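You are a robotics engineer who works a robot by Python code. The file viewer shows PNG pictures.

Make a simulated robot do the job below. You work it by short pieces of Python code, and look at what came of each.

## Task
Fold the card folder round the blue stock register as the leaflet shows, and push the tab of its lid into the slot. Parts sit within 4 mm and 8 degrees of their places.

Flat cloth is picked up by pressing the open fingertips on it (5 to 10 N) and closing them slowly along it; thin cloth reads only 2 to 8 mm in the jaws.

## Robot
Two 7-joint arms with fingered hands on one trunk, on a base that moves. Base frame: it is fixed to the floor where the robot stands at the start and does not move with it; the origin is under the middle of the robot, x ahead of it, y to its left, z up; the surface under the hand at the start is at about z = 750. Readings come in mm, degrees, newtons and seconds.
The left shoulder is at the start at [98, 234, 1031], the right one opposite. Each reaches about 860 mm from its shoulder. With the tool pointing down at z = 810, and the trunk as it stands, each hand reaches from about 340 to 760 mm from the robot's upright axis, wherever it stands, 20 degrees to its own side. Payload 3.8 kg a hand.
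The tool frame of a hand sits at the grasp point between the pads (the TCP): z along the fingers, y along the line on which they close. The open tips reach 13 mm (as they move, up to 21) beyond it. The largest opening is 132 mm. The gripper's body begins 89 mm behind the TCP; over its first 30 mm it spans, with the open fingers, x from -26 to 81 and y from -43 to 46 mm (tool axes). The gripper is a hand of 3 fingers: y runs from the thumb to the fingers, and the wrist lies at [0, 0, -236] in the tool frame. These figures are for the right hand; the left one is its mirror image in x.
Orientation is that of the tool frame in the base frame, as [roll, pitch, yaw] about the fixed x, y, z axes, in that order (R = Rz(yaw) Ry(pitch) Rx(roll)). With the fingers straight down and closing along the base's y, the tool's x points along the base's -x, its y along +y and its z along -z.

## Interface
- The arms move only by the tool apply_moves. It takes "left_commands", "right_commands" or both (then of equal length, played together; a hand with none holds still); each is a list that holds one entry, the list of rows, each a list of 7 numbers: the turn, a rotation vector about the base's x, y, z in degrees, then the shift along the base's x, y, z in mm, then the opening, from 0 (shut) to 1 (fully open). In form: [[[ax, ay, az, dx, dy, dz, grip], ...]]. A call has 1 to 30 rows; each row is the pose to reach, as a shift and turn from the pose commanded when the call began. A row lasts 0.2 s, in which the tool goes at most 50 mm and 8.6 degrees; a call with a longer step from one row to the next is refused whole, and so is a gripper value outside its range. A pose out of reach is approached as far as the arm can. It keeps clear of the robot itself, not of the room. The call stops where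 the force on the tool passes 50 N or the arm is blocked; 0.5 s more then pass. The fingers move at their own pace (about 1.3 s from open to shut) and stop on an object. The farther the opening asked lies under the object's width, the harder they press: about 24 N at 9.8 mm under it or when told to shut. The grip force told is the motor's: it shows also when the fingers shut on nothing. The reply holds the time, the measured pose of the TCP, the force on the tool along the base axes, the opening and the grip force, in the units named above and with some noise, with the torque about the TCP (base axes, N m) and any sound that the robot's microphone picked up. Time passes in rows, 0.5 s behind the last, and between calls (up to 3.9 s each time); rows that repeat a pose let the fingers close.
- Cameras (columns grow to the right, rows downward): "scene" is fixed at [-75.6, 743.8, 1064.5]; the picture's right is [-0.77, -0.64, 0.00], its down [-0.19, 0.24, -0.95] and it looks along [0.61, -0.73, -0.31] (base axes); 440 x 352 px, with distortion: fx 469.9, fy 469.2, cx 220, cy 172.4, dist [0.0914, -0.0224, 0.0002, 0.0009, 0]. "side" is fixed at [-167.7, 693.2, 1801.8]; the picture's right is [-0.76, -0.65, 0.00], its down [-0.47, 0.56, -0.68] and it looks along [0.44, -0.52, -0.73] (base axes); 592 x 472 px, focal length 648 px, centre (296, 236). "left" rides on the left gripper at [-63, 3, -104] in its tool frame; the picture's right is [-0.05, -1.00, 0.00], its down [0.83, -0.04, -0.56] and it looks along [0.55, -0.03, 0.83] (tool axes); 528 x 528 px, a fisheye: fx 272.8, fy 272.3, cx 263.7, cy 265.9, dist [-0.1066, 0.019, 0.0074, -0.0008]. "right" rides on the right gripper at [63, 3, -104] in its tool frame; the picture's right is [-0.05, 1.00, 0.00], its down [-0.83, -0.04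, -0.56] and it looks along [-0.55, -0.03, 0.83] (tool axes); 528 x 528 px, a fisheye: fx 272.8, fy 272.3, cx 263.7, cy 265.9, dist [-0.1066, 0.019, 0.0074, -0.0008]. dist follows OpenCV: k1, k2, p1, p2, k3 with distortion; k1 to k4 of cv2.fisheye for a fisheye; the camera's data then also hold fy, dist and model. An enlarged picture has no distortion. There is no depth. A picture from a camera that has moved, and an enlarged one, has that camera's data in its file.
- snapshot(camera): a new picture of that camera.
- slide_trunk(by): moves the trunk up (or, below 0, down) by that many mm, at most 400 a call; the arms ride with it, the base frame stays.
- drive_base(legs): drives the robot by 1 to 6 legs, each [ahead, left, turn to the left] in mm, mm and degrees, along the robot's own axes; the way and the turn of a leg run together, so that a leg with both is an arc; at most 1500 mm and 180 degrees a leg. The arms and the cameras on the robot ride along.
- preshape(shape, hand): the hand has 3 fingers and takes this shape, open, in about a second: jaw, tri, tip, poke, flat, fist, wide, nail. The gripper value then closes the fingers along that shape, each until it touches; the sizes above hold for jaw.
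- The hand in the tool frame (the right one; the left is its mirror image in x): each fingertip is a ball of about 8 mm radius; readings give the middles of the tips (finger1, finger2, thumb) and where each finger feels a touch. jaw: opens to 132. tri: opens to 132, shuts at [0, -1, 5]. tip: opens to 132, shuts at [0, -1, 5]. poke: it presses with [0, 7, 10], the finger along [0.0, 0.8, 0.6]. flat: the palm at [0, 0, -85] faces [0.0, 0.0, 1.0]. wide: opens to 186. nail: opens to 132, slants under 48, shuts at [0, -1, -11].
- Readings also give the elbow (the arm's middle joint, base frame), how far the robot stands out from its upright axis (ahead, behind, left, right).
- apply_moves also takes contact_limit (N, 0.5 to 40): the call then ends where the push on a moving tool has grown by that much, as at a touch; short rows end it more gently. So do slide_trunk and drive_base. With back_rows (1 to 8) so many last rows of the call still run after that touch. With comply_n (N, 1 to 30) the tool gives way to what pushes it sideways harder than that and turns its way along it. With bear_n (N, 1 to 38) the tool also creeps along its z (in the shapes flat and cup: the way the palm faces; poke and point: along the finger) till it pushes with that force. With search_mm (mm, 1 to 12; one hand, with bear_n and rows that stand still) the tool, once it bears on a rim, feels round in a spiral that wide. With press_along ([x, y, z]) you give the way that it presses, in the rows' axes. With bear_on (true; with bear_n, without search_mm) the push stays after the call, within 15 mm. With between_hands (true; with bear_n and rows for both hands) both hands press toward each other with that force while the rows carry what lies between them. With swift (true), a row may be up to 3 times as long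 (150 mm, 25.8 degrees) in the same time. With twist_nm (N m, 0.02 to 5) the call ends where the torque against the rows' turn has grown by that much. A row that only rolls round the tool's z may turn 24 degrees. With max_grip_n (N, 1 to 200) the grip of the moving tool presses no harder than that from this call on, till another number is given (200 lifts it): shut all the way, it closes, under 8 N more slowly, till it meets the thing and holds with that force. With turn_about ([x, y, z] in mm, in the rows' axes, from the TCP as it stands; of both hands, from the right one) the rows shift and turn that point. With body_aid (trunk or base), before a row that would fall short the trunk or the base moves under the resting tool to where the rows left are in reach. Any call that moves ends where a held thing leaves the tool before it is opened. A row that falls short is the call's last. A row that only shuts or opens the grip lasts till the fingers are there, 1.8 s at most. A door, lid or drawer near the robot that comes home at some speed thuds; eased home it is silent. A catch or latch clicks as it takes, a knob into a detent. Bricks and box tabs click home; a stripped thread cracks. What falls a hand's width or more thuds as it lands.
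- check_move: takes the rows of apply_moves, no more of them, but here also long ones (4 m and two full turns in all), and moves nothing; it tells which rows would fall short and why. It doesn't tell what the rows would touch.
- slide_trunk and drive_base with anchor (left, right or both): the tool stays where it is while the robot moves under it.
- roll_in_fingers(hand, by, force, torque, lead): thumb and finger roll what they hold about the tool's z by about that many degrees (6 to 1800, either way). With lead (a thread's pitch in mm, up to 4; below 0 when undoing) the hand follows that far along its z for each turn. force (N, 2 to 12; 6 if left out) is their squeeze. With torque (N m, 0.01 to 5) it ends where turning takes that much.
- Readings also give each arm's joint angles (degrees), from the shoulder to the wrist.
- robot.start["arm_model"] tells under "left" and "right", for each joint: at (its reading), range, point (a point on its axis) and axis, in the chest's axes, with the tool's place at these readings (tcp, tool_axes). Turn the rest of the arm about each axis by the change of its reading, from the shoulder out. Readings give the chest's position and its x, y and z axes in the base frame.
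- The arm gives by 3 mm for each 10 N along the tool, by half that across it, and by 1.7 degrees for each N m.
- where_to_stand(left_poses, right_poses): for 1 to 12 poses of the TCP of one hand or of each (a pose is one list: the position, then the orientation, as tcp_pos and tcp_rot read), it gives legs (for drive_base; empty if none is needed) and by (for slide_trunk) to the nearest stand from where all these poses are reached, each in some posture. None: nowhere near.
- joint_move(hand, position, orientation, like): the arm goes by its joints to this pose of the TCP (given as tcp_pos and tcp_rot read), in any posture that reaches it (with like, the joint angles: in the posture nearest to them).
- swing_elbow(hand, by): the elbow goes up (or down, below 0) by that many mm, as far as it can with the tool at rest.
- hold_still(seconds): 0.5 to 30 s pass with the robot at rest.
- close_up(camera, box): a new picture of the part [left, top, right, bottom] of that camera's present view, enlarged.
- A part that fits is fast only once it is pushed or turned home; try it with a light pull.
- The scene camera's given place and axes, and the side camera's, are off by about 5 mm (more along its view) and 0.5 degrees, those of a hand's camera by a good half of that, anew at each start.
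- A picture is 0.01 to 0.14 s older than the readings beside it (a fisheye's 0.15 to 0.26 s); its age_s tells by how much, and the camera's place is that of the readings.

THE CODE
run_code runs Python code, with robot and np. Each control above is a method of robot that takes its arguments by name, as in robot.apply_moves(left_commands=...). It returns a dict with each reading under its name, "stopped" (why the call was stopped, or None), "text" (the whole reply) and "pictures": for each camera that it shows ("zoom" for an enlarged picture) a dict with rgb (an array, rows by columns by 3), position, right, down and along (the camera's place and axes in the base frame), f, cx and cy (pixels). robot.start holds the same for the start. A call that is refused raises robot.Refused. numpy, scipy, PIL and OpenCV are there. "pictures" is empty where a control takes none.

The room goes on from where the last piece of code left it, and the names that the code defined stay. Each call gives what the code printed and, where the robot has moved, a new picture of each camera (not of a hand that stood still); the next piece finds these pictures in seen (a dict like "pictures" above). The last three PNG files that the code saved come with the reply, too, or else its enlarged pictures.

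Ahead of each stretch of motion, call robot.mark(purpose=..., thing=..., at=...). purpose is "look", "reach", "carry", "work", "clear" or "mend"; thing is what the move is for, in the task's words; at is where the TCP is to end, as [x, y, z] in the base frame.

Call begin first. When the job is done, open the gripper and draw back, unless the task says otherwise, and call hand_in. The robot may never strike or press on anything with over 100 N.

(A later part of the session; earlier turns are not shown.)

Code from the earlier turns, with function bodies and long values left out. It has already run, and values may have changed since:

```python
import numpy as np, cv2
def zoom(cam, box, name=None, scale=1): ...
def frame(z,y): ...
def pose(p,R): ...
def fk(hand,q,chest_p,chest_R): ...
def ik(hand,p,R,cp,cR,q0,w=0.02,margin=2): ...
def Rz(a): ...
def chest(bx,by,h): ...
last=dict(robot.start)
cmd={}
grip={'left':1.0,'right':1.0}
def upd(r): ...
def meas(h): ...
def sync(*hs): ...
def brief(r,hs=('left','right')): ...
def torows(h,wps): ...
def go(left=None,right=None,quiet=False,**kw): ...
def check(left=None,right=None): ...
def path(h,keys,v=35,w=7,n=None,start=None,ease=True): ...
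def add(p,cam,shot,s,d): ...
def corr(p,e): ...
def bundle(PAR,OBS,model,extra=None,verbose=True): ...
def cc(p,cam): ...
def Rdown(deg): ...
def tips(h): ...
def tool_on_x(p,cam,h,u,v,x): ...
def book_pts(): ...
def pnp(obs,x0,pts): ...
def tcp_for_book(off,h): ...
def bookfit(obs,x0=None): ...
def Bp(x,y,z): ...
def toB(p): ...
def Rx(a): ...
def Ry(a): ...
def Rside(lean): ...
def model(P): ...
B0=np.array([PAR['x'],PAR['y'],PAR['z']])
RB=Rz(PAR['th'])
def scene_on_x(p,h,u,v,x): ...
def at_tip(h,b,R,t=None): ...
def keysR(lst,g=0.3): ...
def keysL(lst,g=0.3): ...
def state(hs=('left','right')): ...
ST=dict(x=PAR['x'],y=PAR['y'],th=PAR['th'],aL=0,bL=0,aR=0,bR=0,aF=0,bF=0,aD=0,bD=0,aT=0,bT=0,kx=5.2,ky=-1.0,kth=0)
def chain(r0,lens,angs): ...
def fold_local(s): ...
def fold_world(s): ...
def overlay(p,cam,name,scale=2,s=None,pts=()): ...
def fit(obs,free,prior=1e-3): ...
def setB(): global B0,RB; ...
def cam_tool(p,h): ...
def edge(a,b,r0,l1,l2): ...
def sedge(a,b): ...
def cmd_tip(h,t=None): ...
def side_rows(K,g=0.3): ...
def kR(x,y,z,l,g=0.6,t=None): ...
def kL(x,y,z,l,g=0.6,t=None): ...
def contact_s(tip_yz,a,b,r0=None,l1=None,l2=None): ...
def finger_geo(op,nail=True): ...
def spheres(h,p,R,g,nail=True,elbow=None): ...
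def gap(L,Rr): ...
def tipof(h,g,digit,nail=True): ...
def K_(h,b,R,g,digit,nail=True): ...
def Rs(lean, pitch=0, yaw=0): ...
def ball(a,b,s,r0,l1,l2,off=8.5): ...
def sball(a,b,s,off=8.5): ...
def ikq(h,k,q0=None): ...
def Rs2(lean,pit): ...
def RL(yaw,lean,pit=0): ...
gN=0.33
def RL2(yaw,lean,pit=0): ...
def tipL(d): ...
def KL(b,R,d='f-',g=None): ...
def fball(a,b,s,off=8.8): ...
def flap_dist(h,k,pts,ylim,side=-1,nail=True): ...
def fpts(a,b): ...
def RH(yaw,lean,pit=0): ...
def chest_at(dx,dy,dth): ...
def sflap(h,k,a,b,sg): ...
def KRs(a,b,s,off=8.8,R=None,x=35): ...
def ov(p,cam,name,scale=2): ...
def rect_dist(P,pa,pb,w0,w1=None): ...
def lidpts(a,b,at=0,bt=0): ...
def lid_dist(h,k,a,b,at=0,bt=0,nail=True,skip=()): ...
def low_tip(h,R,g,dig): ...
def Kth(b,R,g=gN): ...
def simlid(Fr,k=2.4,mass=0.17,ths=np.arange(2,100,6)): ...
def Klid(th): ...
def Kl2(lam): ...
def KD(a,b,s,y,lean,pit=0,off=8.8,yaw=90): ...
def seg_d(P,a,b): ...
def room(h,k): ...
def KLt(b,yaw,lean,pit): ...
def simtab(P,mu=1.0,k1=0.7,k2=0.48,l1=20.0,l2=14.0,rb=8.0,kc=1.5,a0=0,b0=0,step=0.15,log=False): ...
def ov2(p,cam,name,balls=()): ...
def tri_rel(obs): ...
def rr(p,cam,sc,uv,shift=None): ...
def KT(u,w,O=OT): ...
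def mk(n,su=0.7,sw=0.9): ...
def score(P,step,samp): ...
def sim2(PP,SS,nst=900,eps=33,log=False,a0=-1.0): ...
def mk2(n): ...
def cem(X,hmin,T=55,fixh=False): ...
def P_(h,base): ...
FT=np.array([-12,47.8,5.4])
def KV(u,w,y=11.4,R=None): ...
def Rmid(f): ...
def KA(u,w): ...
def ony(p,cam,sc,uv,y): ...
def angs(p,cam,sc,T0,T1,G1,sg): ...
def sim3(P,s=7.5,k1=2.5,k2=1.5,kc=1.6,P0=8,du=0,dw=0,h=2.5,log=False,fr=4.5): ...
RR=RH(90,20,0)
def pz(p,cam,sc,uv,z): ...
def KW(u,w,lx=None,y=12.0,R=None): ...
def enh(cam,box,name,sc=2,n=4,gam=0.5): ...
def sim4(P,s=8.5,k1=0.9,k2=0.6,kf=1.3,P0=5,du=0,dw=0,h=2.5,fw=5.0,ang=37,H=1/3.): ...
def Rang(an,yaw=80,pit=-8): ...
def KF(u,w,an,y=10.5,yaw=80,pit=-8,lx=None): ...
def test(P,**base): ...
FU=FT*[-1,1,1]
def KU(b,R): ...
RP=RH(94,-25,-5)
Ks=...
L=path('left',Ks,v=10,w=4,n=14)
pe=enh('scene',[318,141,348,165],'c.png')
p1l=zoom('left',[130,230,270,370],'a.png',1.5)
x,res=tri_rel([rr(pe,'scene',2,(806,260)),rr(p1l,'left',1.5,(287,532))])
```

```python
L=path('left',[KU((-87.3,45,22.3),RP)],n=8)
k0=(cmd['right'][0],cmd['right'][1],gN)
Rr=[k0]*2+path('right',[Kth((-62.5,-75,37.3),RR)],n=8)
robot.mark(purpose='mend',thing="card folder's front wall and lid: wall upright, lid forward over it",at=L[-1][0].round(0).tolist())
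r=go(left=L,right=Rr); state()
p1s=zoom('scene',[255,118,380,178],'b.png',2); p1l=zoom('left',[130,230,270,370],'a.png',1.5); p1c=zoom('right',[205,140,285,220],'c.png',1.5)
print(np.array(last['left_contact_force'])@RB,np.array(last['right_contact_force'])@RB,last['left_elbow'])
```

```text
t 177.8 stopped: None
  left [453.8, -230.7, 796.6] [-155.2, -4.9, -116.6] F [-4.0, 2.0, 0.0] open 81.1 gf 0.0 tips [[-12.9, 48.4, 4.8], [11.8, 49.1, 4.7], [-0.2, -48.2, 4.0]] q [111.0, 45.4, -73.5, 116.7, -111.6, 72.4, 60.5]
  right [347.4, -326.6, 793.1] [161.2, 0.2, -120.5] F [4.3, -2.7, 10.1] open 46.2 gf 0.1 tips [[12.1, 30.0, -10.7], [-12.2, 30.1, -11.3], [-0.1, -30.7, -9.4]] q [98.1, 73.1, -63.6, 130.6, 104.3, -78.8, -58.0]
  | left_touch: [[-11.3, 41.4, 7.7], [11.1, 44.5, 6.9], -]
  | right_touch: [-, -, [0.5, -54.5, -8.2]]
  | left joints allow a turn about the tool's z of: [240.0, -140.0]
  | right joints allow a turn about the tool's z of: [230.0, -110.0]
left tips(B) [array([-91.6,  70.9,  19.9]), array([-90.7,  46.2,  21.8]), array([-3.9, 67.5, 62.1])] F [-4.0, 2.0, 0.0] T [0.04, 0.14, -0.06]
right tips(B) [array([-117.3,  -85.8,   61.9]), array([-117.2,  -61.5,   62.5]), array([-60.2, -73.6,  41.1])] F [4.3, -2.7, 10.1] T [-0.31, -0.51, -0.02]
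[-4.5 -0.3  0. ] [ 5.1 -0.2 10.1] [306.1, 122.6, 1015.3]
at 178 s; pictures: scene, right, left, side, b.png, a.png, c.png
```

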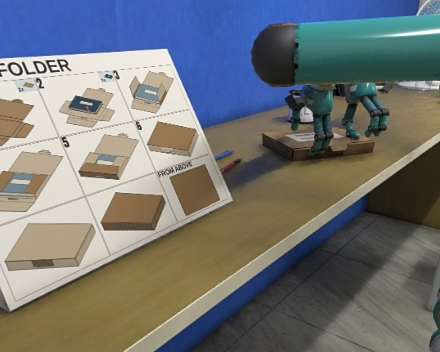

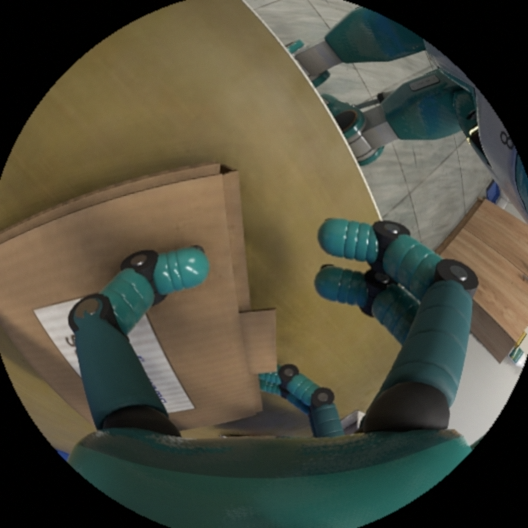

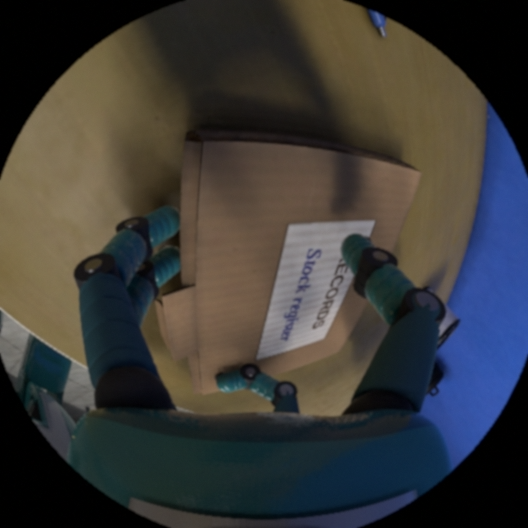

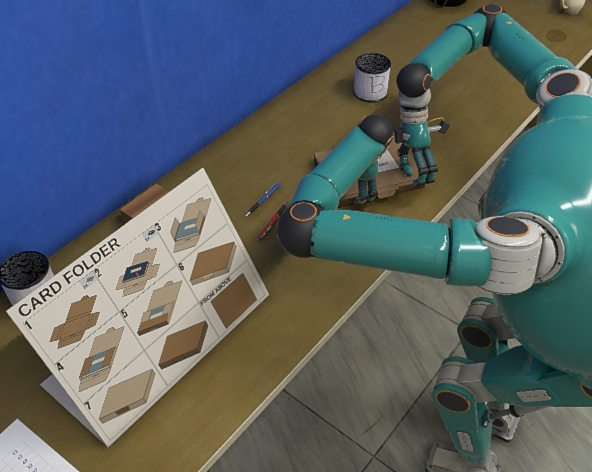

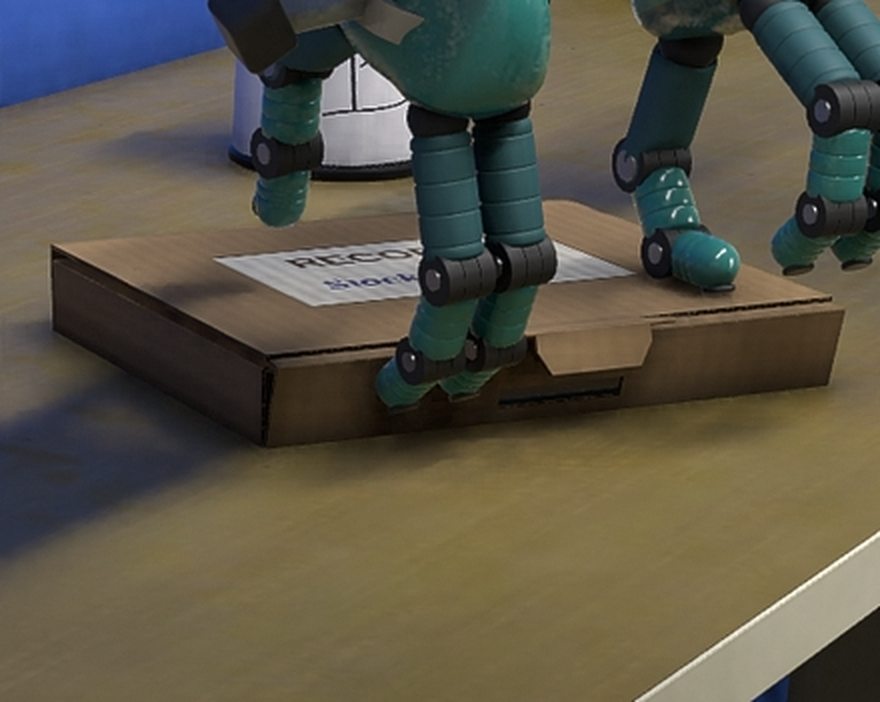

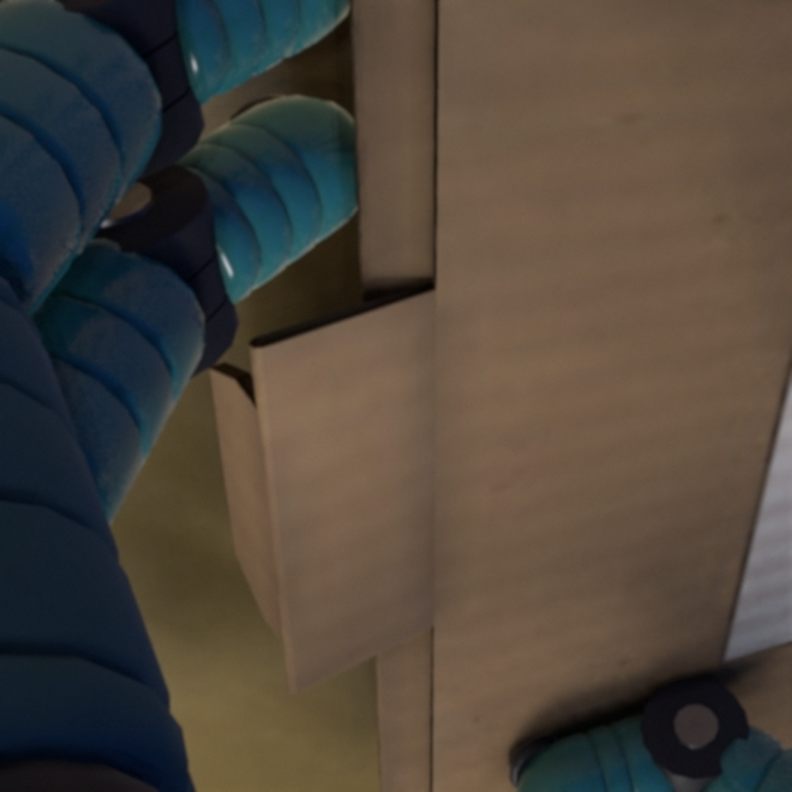

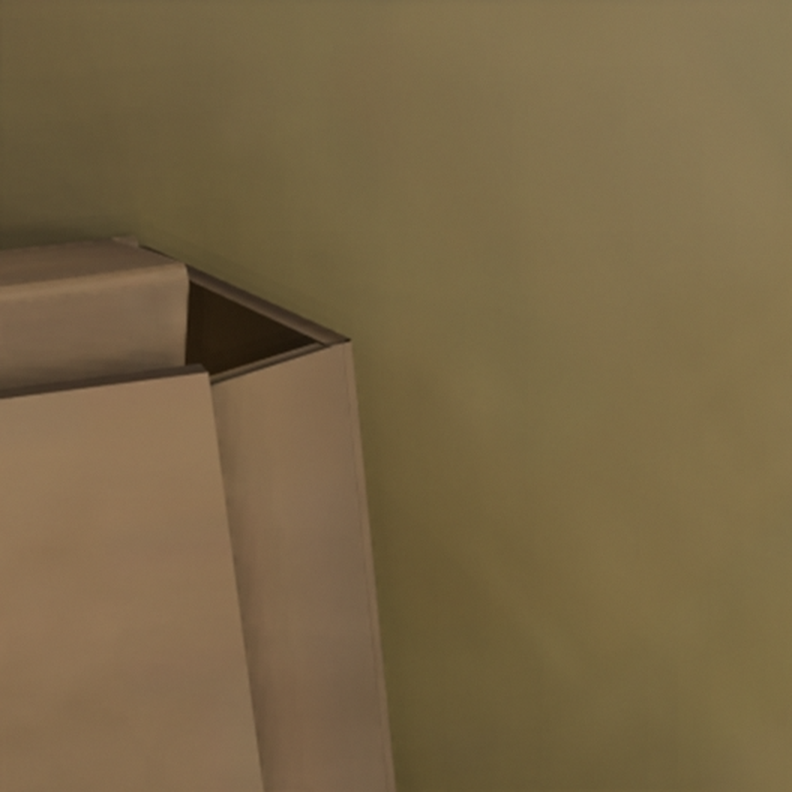

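```python
def KUg(b,R,g): return (Bp(*b)-R@np.array([12,g*66+8.3,5.4]),R,g)
RQ=RH(93,-8.8,-4)
Ks=[KUg((-87.3,45,21.8),RH(93.5,-16,-4.5),0.6),KUg((-87.3,45,20.6),RQ,0.6)]
L=path('left',Ks,w=3.5,n=7)
k=L[-1]; print(toB(k[0]+k[1]@FT).round(1),toB(k[0]+k[1]@FU).round(1),toB(k[0]+k[1]@np.array([12,58.5,-14.6])).round(1),toB(k[0]+k[1]@np.array([0,-48.2,4])).round(1),gap(k,(*meas('right'),gN)))
check(left=L)
robot.mark(purpose='mend',thing="card folder's lid: set the left thumb pad on it",at=L[-1][0].round(0).tolist())
r=go(left=L); state()
p1s=zoom('scene',[255,118,380,178],'b.png',2)
print(np.array(last['left_contact_force'])@RB,np.array(last['right_contact_force'])@RB,last['left_elbow'])
```

```text
[-88.5  68.9  18.9] [-87.2  45.   20.6] [-100.9   45.6   38.7] [ 6.6 63.  35.8] (42.8, 'box', 'box')
every row is in reach
left fingertips at the last pose, as now bent (base frame): [[423.0, -205.0, 770.0], [411.0, -226.0, 772.0], [503.0, -259.0, 787.0]]
t 179.5 stopped: None
  left [458.8, -235.3, 785.3] [-170.6, -4.0, -117.4] F [-3.4, 5.0, 5.6] open 79.2 gf 0.1 tips [[-11.9, 46.8, 5.6], [11.1, 47.1, 5.8], [-0.2, -48.2, 4.0]] q [114.8, 37.2, -74.2, 100.2, -96.0, 80.5, 48.7]
  | left_touch: [-, [11.9, 40.7, 5.5], [-5.5, -54.1, 13.2]]
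  | right_touch: [-, -, [0.1, -53.6, -8.0]]
  | left joints allow a turn about the tool's z of: [220.0, -120.0]
left tips(B) [array([-88.2,  70. ,  20.3]), array([-87.3,  47.1,  21.7]), array([ 5.7, 64.5, 38.2])] F [-3.4, 5.0, 5.6] T [-0.12, -0.42, 0.08]
right tips(B) [array([-117.1,  -86.9,   61.3]), array([-116.9,  -62.6,   62. ]), array([-59.2, -74.4,  42.3])] F [1.6, -2.6, 10.9] T [-0.33, -0.52, -0.05]
[-5.5  2.6  5.6] [ 2.7 -1.4 10.9] [326.8, 75.3, 1018.4]
at 180 s; pictures: scene, right, left, side, b.png
```

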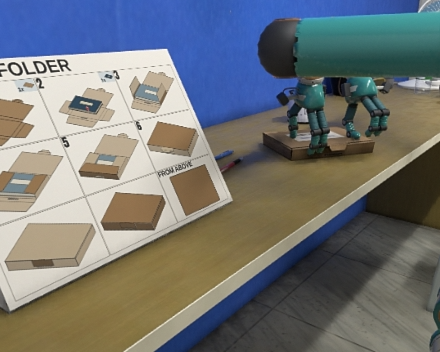

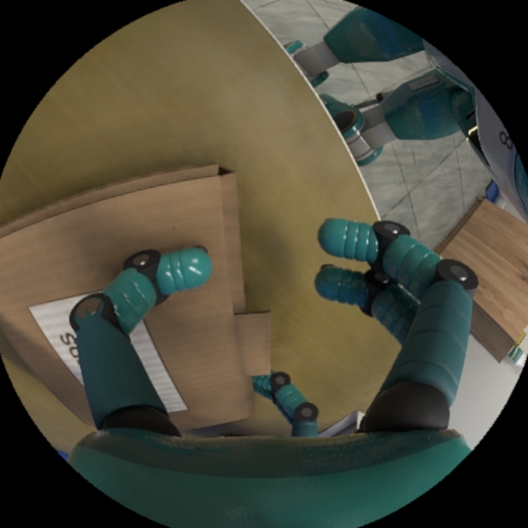

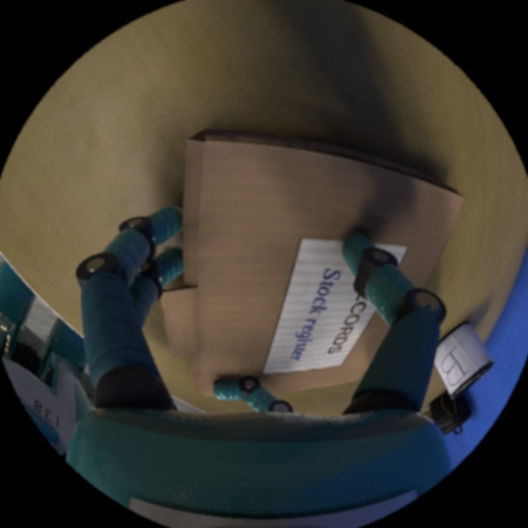

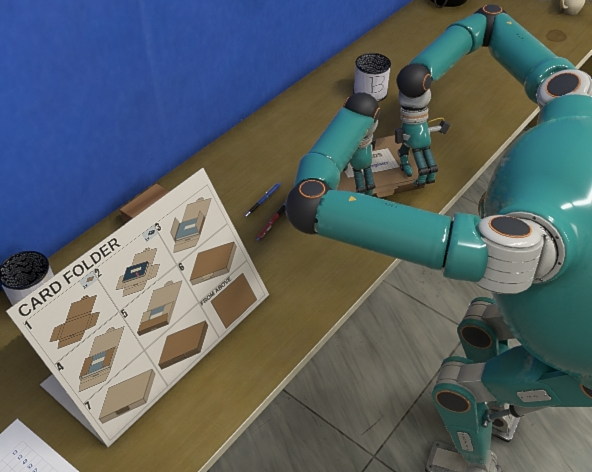

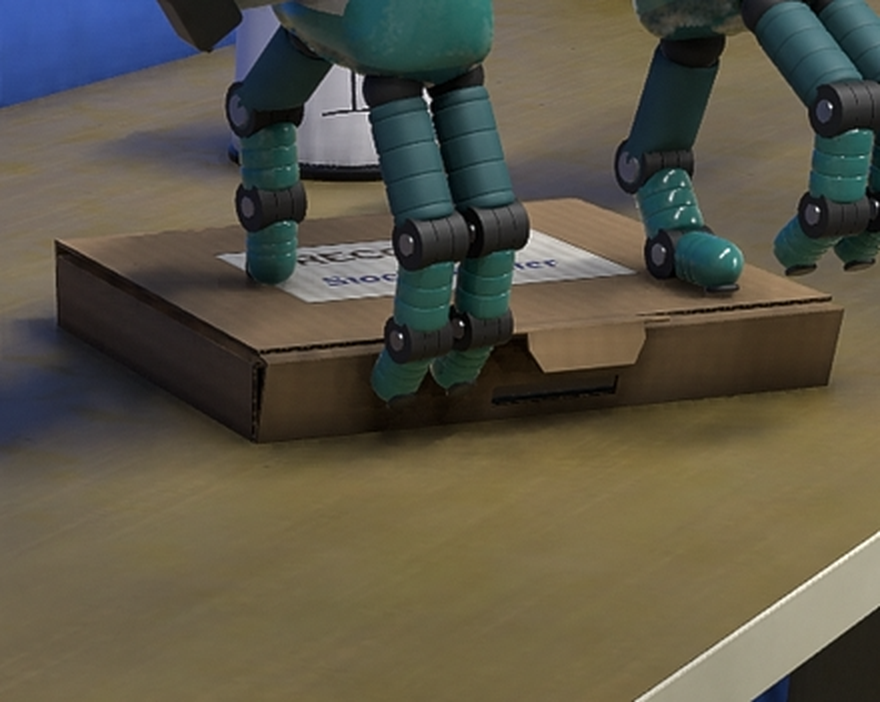

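```python
for a,b in (((268,446),(257,442)),((829,385),(828,385)),((53,330),(57,326))):
    print(pz(p1s,'scene',2,a,-0.8),pz(p1s,'scene',2,b,-0.8))
pA=enh('scene',[255,138,305,178],'a.png',n=3); pB=enh('scene',[338,135,378,167],'b.png',n=3); p1c=zoom('right',[195,145,275,225],'c.png',1.5)
```

```text
[-75.1 107.5  -0.8] [-69.7 108.6  -0.8]
[ -79.7 -111.    -0.8] [ -79.5 -110.6   -0.8]
[ 87.1 108.7  -0.8] [ 92.  104.7  -0.8]
at 180 s; pictures: a.png, b.png, c.png
```

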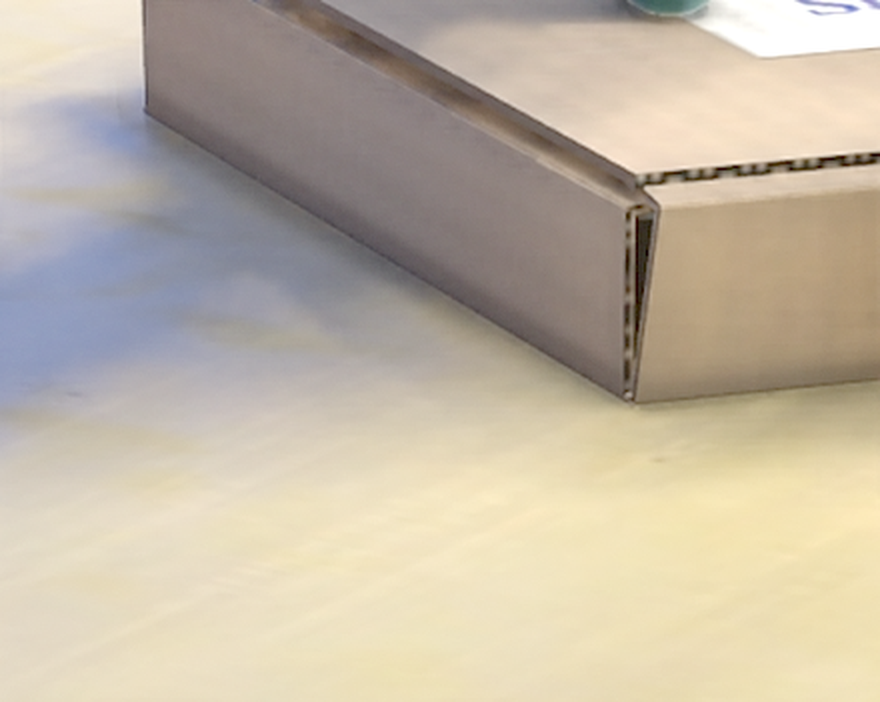

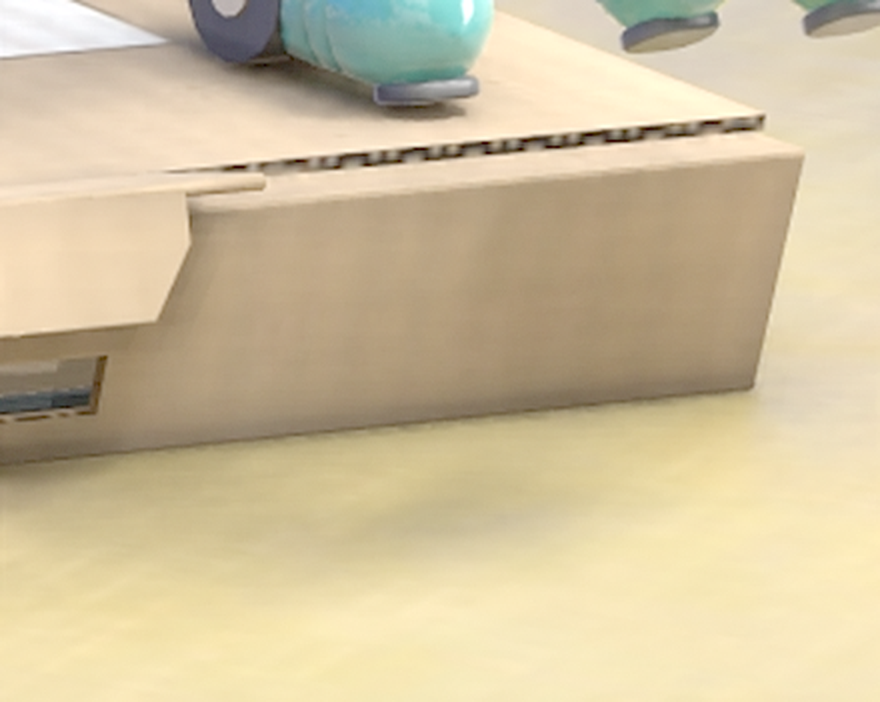

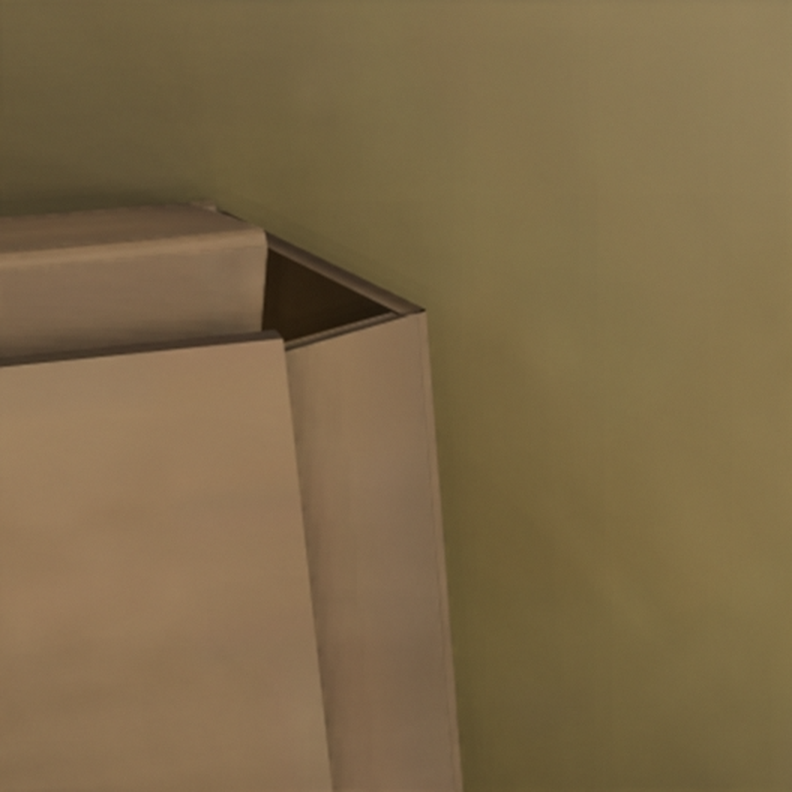

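```python
old=B0+RB@np.array([2.9,-1.4,0]); ST['x'],ST['y'],ST['th']=float(old[0]),float(old[1]),-31.8; setB()
print(B0); state()
k=(cmd['left'][0]+RB@np.array([-3,0,0])+np.array([0,0,15.]),RH(90,-6,-2),0.6)
L=path('left',[k],n=3)
robot.mark(purpose='mend',thing="card folder: open the hand wide over it to square its front and back walls",at=k[0].round(0).tolist())
r=go(left=L,quiet=True)
r=upd(robot.preshape(shape='wide',hand='left')); brief(r); grip['left']=1.0
state(); print(gap((*meas('left'),1.0),(*meas('right'),gN)))
p1s=zoom('scene',[245,98,380,178],'b.png',2)
```

```text
[ 466.1 -312.5  751. ]
left tips(B) [array([-92.8,  69.2,  20.3]), array([-91.3,  46.3,  21.7]), array([ 1.2, 65.9, 38.2])] F [-3.4, 5.0, 5.6] T [-0.12, -0.42, 0.08]
right tips(B) [array([-117.8,  -88.4,   61.3]), array([-118.3,  -64.1,   62. ]), array([-60.3, -74.5,  42.3])] F [1.6, -2.6, 10.9] T [-0.33, -0.52, -0.05]
t 181.5 stopped: None
  left [457.2, -236.7, 798.1] [-174.1, -1.9, -121.7] F [0.3, 0.0, 0.0] open 156.0 gf 0.0 tips [[-12.2, 99.9, -11.9], [12.5, 101.6, -10.6], [0.5, -99.6, -12.3]] q [117.3, 35.5, -74.2, 97.0, -92.3, 84.6, 42.9]
  right [346.5, -327.5, 792.3] [161.0, 0.2, -120.4] F [2.1, -2.3, 10.8] open 42.1 gf 0.0 tips [[12.1, 30.0, -10.7], [-12.2, 30.1, -11.3], [-0.5, -30.9, -11.4]] q [98.0, 73.0, -63.7, 130.8, 104.3, -78.7, -57.9]
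  | right_touch: [-, -, [0.0, -53.8, -8.9]]
left tips(B) [array([-148.1,   71.8,   48.3]), array([-149.6,   47. ,   47.6]), array([50.3, 60.1, 69.6])] F [0.3, 0.0, 0.0] T [-0.02, -0.01, 0.0]
right tips(B) [array([-118.3,  -88.6,   61.1]), array([-118.8,  -64.3,   61.8]), array([-60.8, -74.5,  42. ])] F [2.1, -2.3, 10.8] T [-0.3, -0.49, -0.02]
(40.3, 'box', 'box')
at 182 s; pictures: scene, left, side, b.png
```

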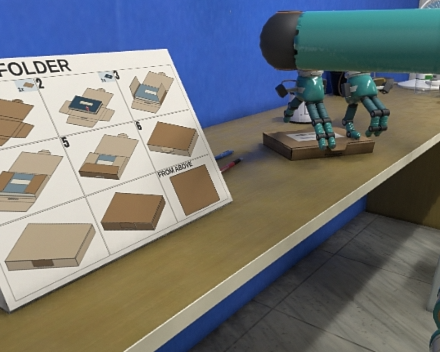

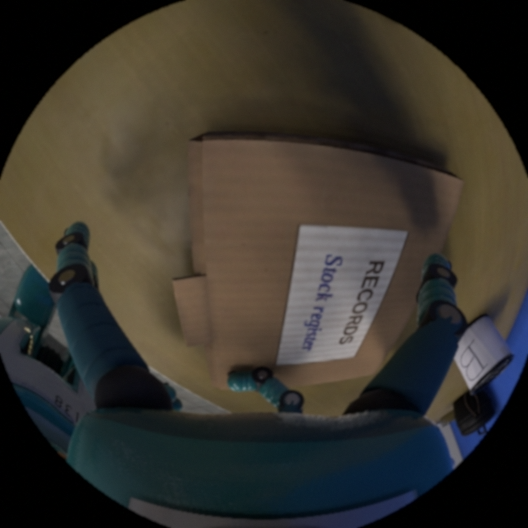

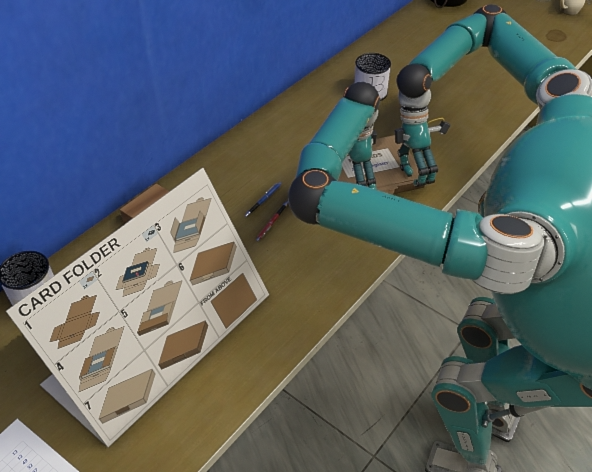

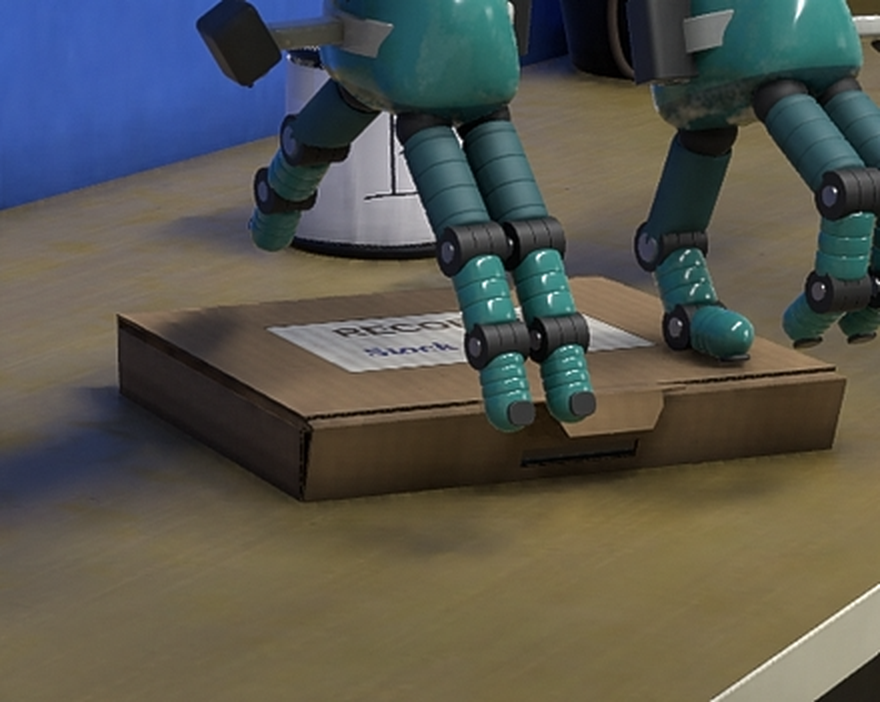

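```python
pa=zoom('left',[30,205,130,305],'a.png',1.5); pb=zoom('left',[390,165,490,335],'c.png',1.5); pc_=zoom('scene',[270,115,345,175],'b.png',2)
print(r['text'])
```

```text
clock: 181.5
left_tcp_pos: [457.2, -236.7, 798.1]
left_tcp_rot: [-174.1, -1.9, -121.7]
left_contact_force: [0.3, 0.0, 0.0]
left_ft_torque: [-0.02, -0.01, 0.0]
left_opening: 156.0
left_grip_force: 0.0
left_shape: wide
left_fingertips: [[-12.2, 99.9, -11.9], [12.5, 101.6, -10.6], [0.5, -99.6, -12.3]]
left_joint angles: [117.3, 35.5, -74.2, 97.0, -92.3, 84.6, 42.9]
left_elbow: [333.8, 63.1, 1030.7]
right_tcp_pos: [346.5, -327.5, 792.3]
right_tcp_rot: [161.0, 0.2, -120.4]
right_contact_force: [2.1, -2.3, 10.8]
right_ft_torque: [-0.3, -0.49, -0.02]
right_opening: 42.1
right_grip_force: 0.0
right_shape: nail
right_fingertips: [[12.1, 30.0, -10.7], [-12.2, 30.1, -11.3], [-0.5, -30.9, -11.4]]
right_touch: [-, -, [0.0, -53.8, -8.9]]
right_joint angles: [98.0, 73.0, -63.7, 130.8, 104.3, -78.7, -57.9]
right_elbow: [397.7, -665.3, 1018.0]
trunk travel left (down, up): [-327.0, 154.0]
robot x, y, heading: [-18.1, -282.1, 13.0]
stands out: [561.0, 284.0, 322.0, 527.0]
chest position: [28.7, -271.2, 1025.8]
chest axes: [[0.8375, 0.1884, -0.513], [-0.2196, 0.9756, -0.0001], [0.5004, 0.1127, 0.8584]]
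at 182 s; pictures: a.png, c.png, b.png
```

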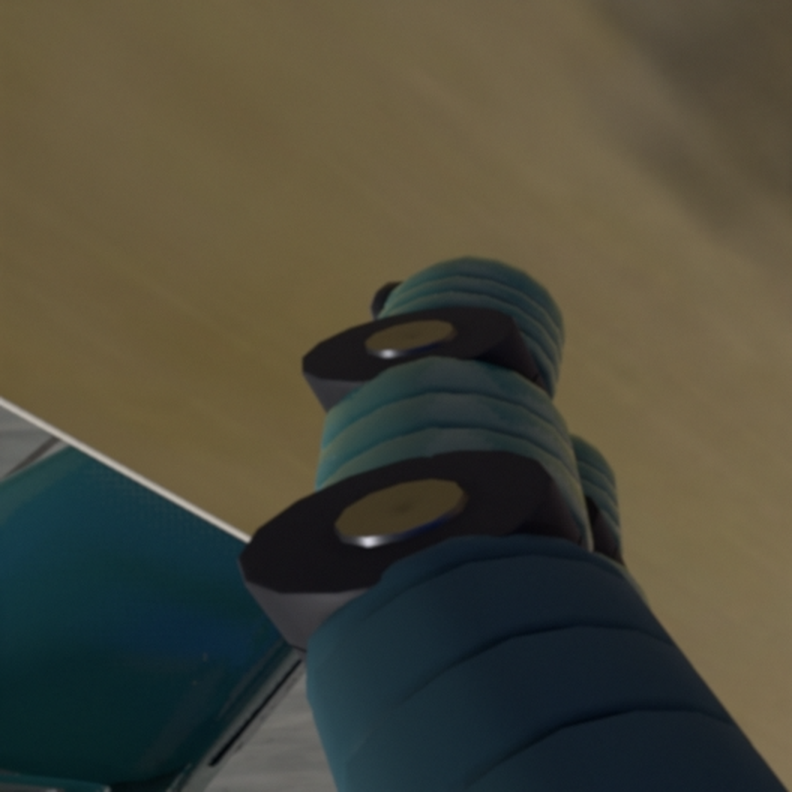

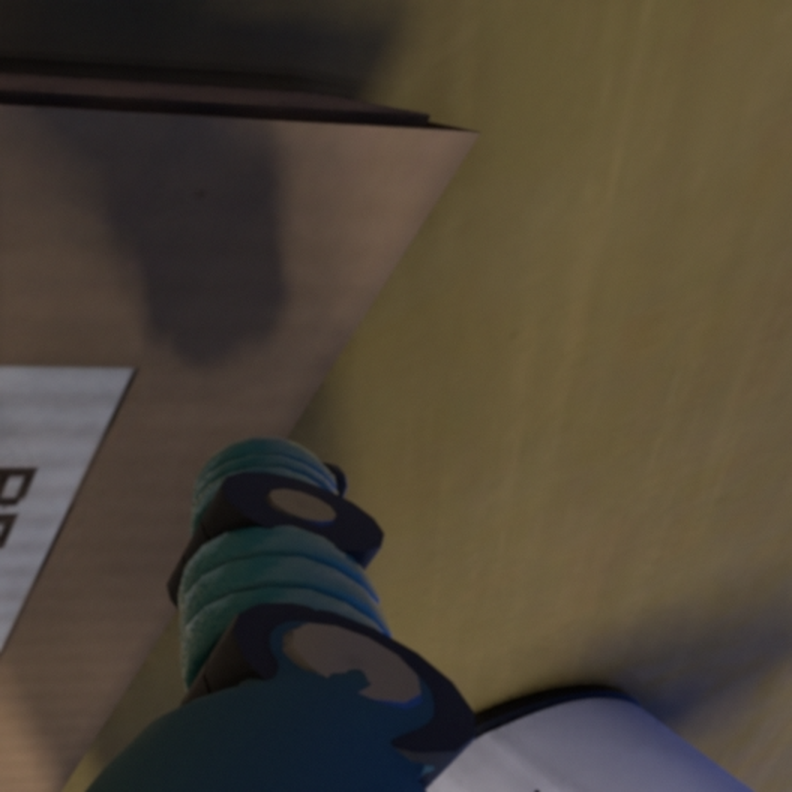

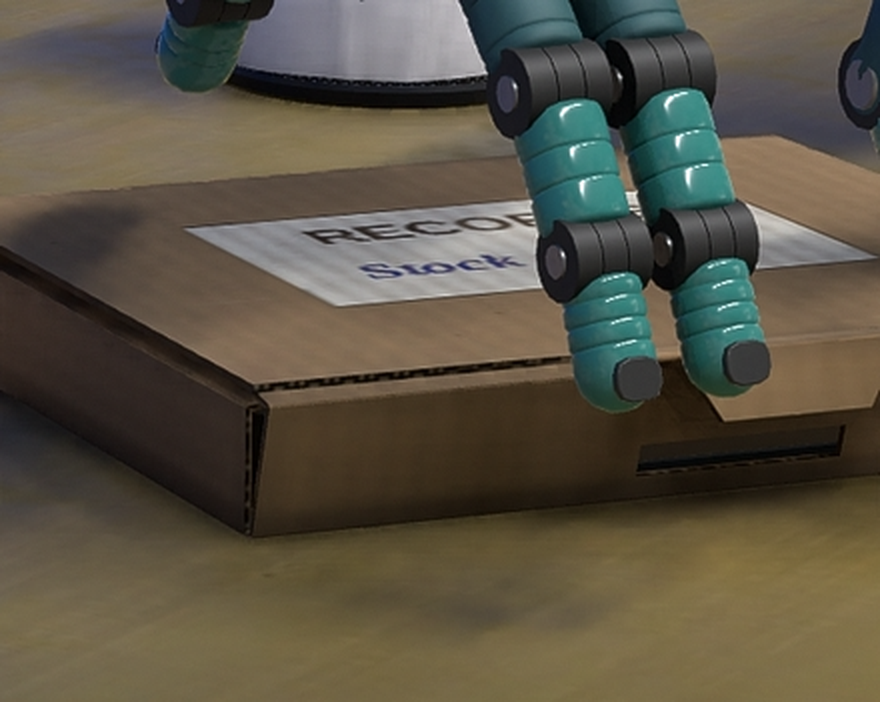

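```python
sync('left'); pl,Rl_=meas('left')
for a,b in (((410,338),(555,263)),((402,510),(506,95))):
    x,res=tri_rel([rr(pa,'left',1.5,a),rr(pc_,'scene',2,b)]); print(((x-pl)@Rl_).round(1),res)
print('lid rear-left',pz(pb,'left',1.5,(477,131),32),'side flap rear',pz(pb,'left',1.5,(428,115),27.5))
pd_=zoom('left',[160,115,260,215],'a.png',1.5); pe_=zoom('left',[150,255,250,355],'b.png',1.5)
```

```text
[-21.3  89.1 -30.4] [0.7, 0.7]
[-22.3  68.5 -57.3] [0.6, 0.6]
lid rear-left [ 85.4 109.4  32. ] side flap rear [ 79.9 110.7  27.5]
at 182 s; pictures: a.png, b.png
```

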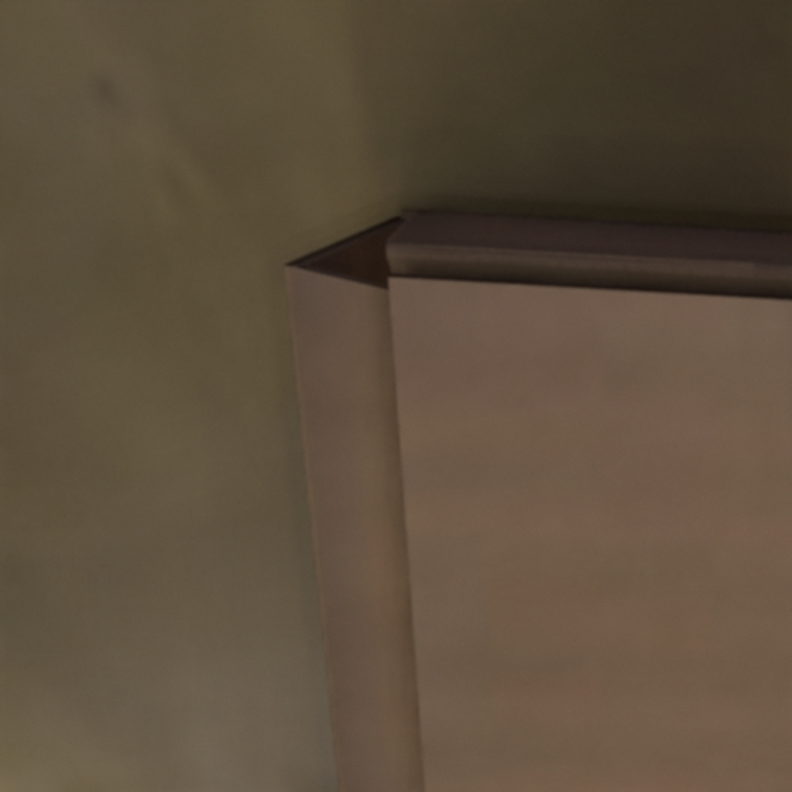

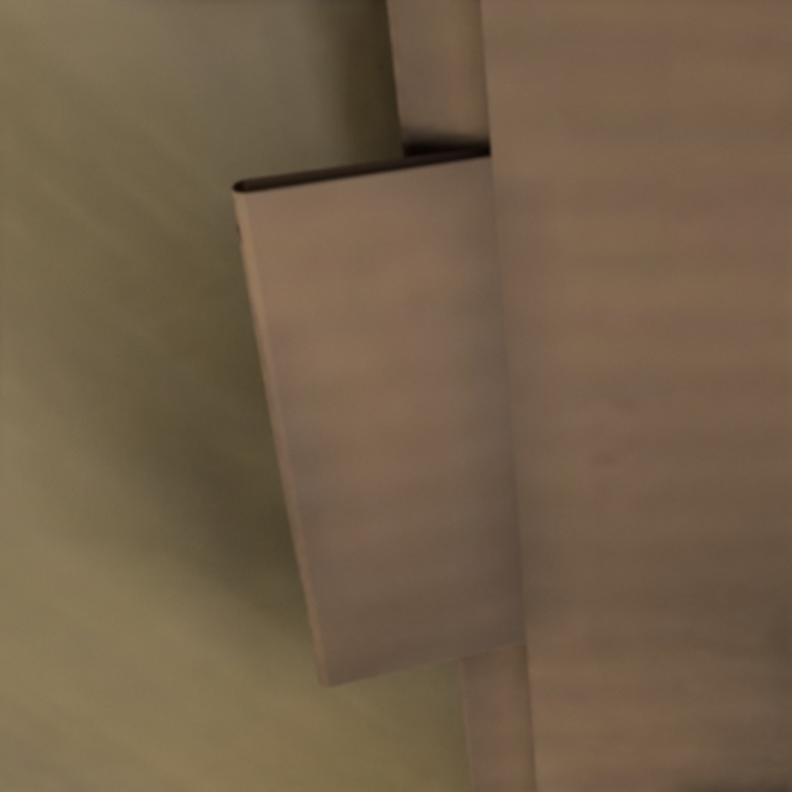

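```python
print('flap FL',pz(pd_,'left',1.5,(287,266),28.9),'lid FL',pz(pd_,'left',1.5,(388,277),30.7),'side top',pz(pd_,'left',1.5,(386,250),27.5),'bottom',pz(pd_,'left',1.5,(404,213),0))
print('tab root',pz(pe_,'left',1.5,(491,155),30.7),pz(pe_,'left',1.5,(526,643),30.7),'flap',pz(pe_,'left',1.5,(404,154),28.9),pz(pe_,'left',1.5,(461,660),28.9))
print('lid corner R',pz(p1c,'right',1.5,(284,341),30.5),'flap corner',pz(p1c,'right',1.5,(427,312),28.9), 'side top',pz(p1c,'right',1.5,(266,232),27.5),'side bottom',pz(p1c,'right',1.5,(195,205),0))
```

```text
flap FL [-85.5 111.3  28.9] lid FL [-78.3 111.1  30.7] side top [-78.6 112.4  27.5] bottom [-80.  111.4   0. ]
tab root [-79.4  33.4  30.7] [-80.2 -30.9  30.7] flap [-86.8  32.3  28.9] [-87.3 -35.5  28.9]
lid corner R [ -80.2 -108.9   30.5] flap corner [ -87.6 -109.1   28.9] side top [ -80.4 -113.3   27.5] side bottom [ -80.8 -109.6    0. ]
at 182 s; pictures: none, as the robot has not moved
```

```python
RS=RH(90,-1,-1)
Ks=[(Bp(-12,59,40),RH(90,-2,-1),1.0),(Bp(-0.3,58.5,27),RS,1.0),(Bp(-0.3,58.5,20.5),RS,1.0)]
L=path('left',Ks,v=10,n=9)
for k in L: print(toB(k[0]+k[1]@np.array([12,100.5,-11.5])).round(1),toB(k[0]+k[1]@np.array([12,89,-30.5])).round(1),toB(k[0]+k[1]@np.array([0,-99.6,-12.3])).round(1),gap(k,(*meas('right'),gN)))
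check(left=L)
```

```text
[-145.5   47.6   49. ] [-135.9   48.2   69.1] [53.5 60.5 69. ] (40.2, 'box', 'box')
[-137.3   47.5   49.8] [-127.5   48.1   69.7] [62.  60.3 67.1] (40.4, 'box', 'box')
[-129.    47.4   49.9] [-118.8   47.9   69.7] [70.5 60.  64.2] (41.8, 'box', 'box')
[-121.4   47.3   49.4] [-110.9   47.8   69. ] [78.4 59.7 60.8] (44.1, 'box', 'box')
[-114.5   47.2   48.5] [-103.7   47.5   67.9] [85.4 59.4 56.8] (47.2, 'box', 'box')
[-107.6   46.9   45.6] [-96.7  47.3  64.9] [92.4 59.1 52. ] (47.9, 'wrist', 'wrist')
[-101.8   46.7   39.7] [-90.7  47.   58.9] [98.3 58.8 44.5] (47.8, 'wrist', 'wrist')
[-101.    46.7   33.2] [-89.8  47.   52.4] [99.1 58.7 37.3] (48.0, 'wrist', 'wrist')
[-101.    46.7   30.5] [-89.8  47.   49.6] [99.1 58.7 34.5] (48.1, 'wrist', 'wrist')
every row is in reach
left fingertips at the last pose, as now bent (base frame): [[417.0, -197.0, 782.0], [403.0, -217.0, 782.0], [581.0, -313.0, 788.0]]
at 182 s; pictures: scene, side
```

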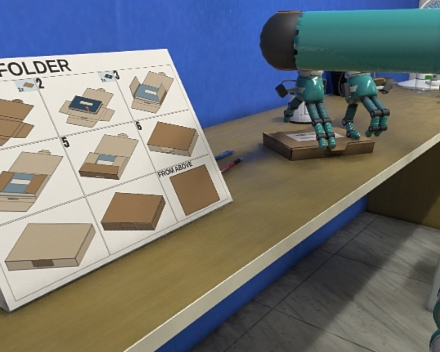

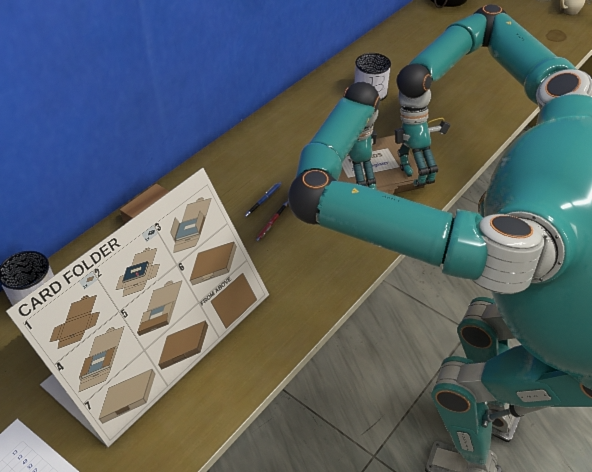

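```python
Ks[-1]=(Bp(-0.3,58.5,18.5),RS,1.0)
L=path('left',Ks,v=10,n=9); L+=[(L[-1][0],RS,0.97),(L[-1][0],RS,0.94),(L[-1][0],RS,0.94)]
robot.mark(purpose='mend',thing="card folder: pinch its front and back walls square",at=L[-1][0].round(0).tolist())
r=go(left=L); state()
p1s=zoom('scene',[245,108,380,178],'b.png',2); p1c=zoom('right',[195,145,275,225],'c.png',1.5)
print(np.array(last['left_contact_force'])@RB,np.array(last['right_contact_force'])@RB,last['left_elbow'])
```

```text
t 185.1 stopped: None
  left [496.7, -262.3, 771.0] [-178.6, -1.2, -121.6] F [3.4, -1.5, 1.0] open 178.9 gf 5.1 tips [[-11.6, 95.7, -7.2], [12.8, 94.4, -7.8], [-0.2, -97.0, -12.3]] q [117.9, 24.8, -76.5, 77.7, -91.5, 86.0, 34.1]
  | left_touch: [-, -, [0.3, -90.1, -7.7]]
  | right_touch: [-, -, [0.1, -54.2, -8.0]]
  | left joints allow a turn about the tool's z of: [200.0, -150.0]
left tips(B) [array([-96.3,  70.1,  24.6]), array([-94.9,  45.8,  25.8]), array([96.2, 59.6, 34.7])] F [3.4, -1.5, 1.0] T [-0.06, -0.08, 0.01]
right tips(B) [array([-118.3,  -88.5,   61.2]), array([-118.7,  -64.2,   61.9]), array([-60.7, -74.5,  42.2])] F [0.4, -1.2, 11.2] T [-0.31, -0.51, -0.03]
[3.7 0.5 1. ] [ 1.  -0.8 11.2] [347.9, 4.4, 1016.4]
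at 185 s; pictures: scene, left, side, b.png, c.png
```

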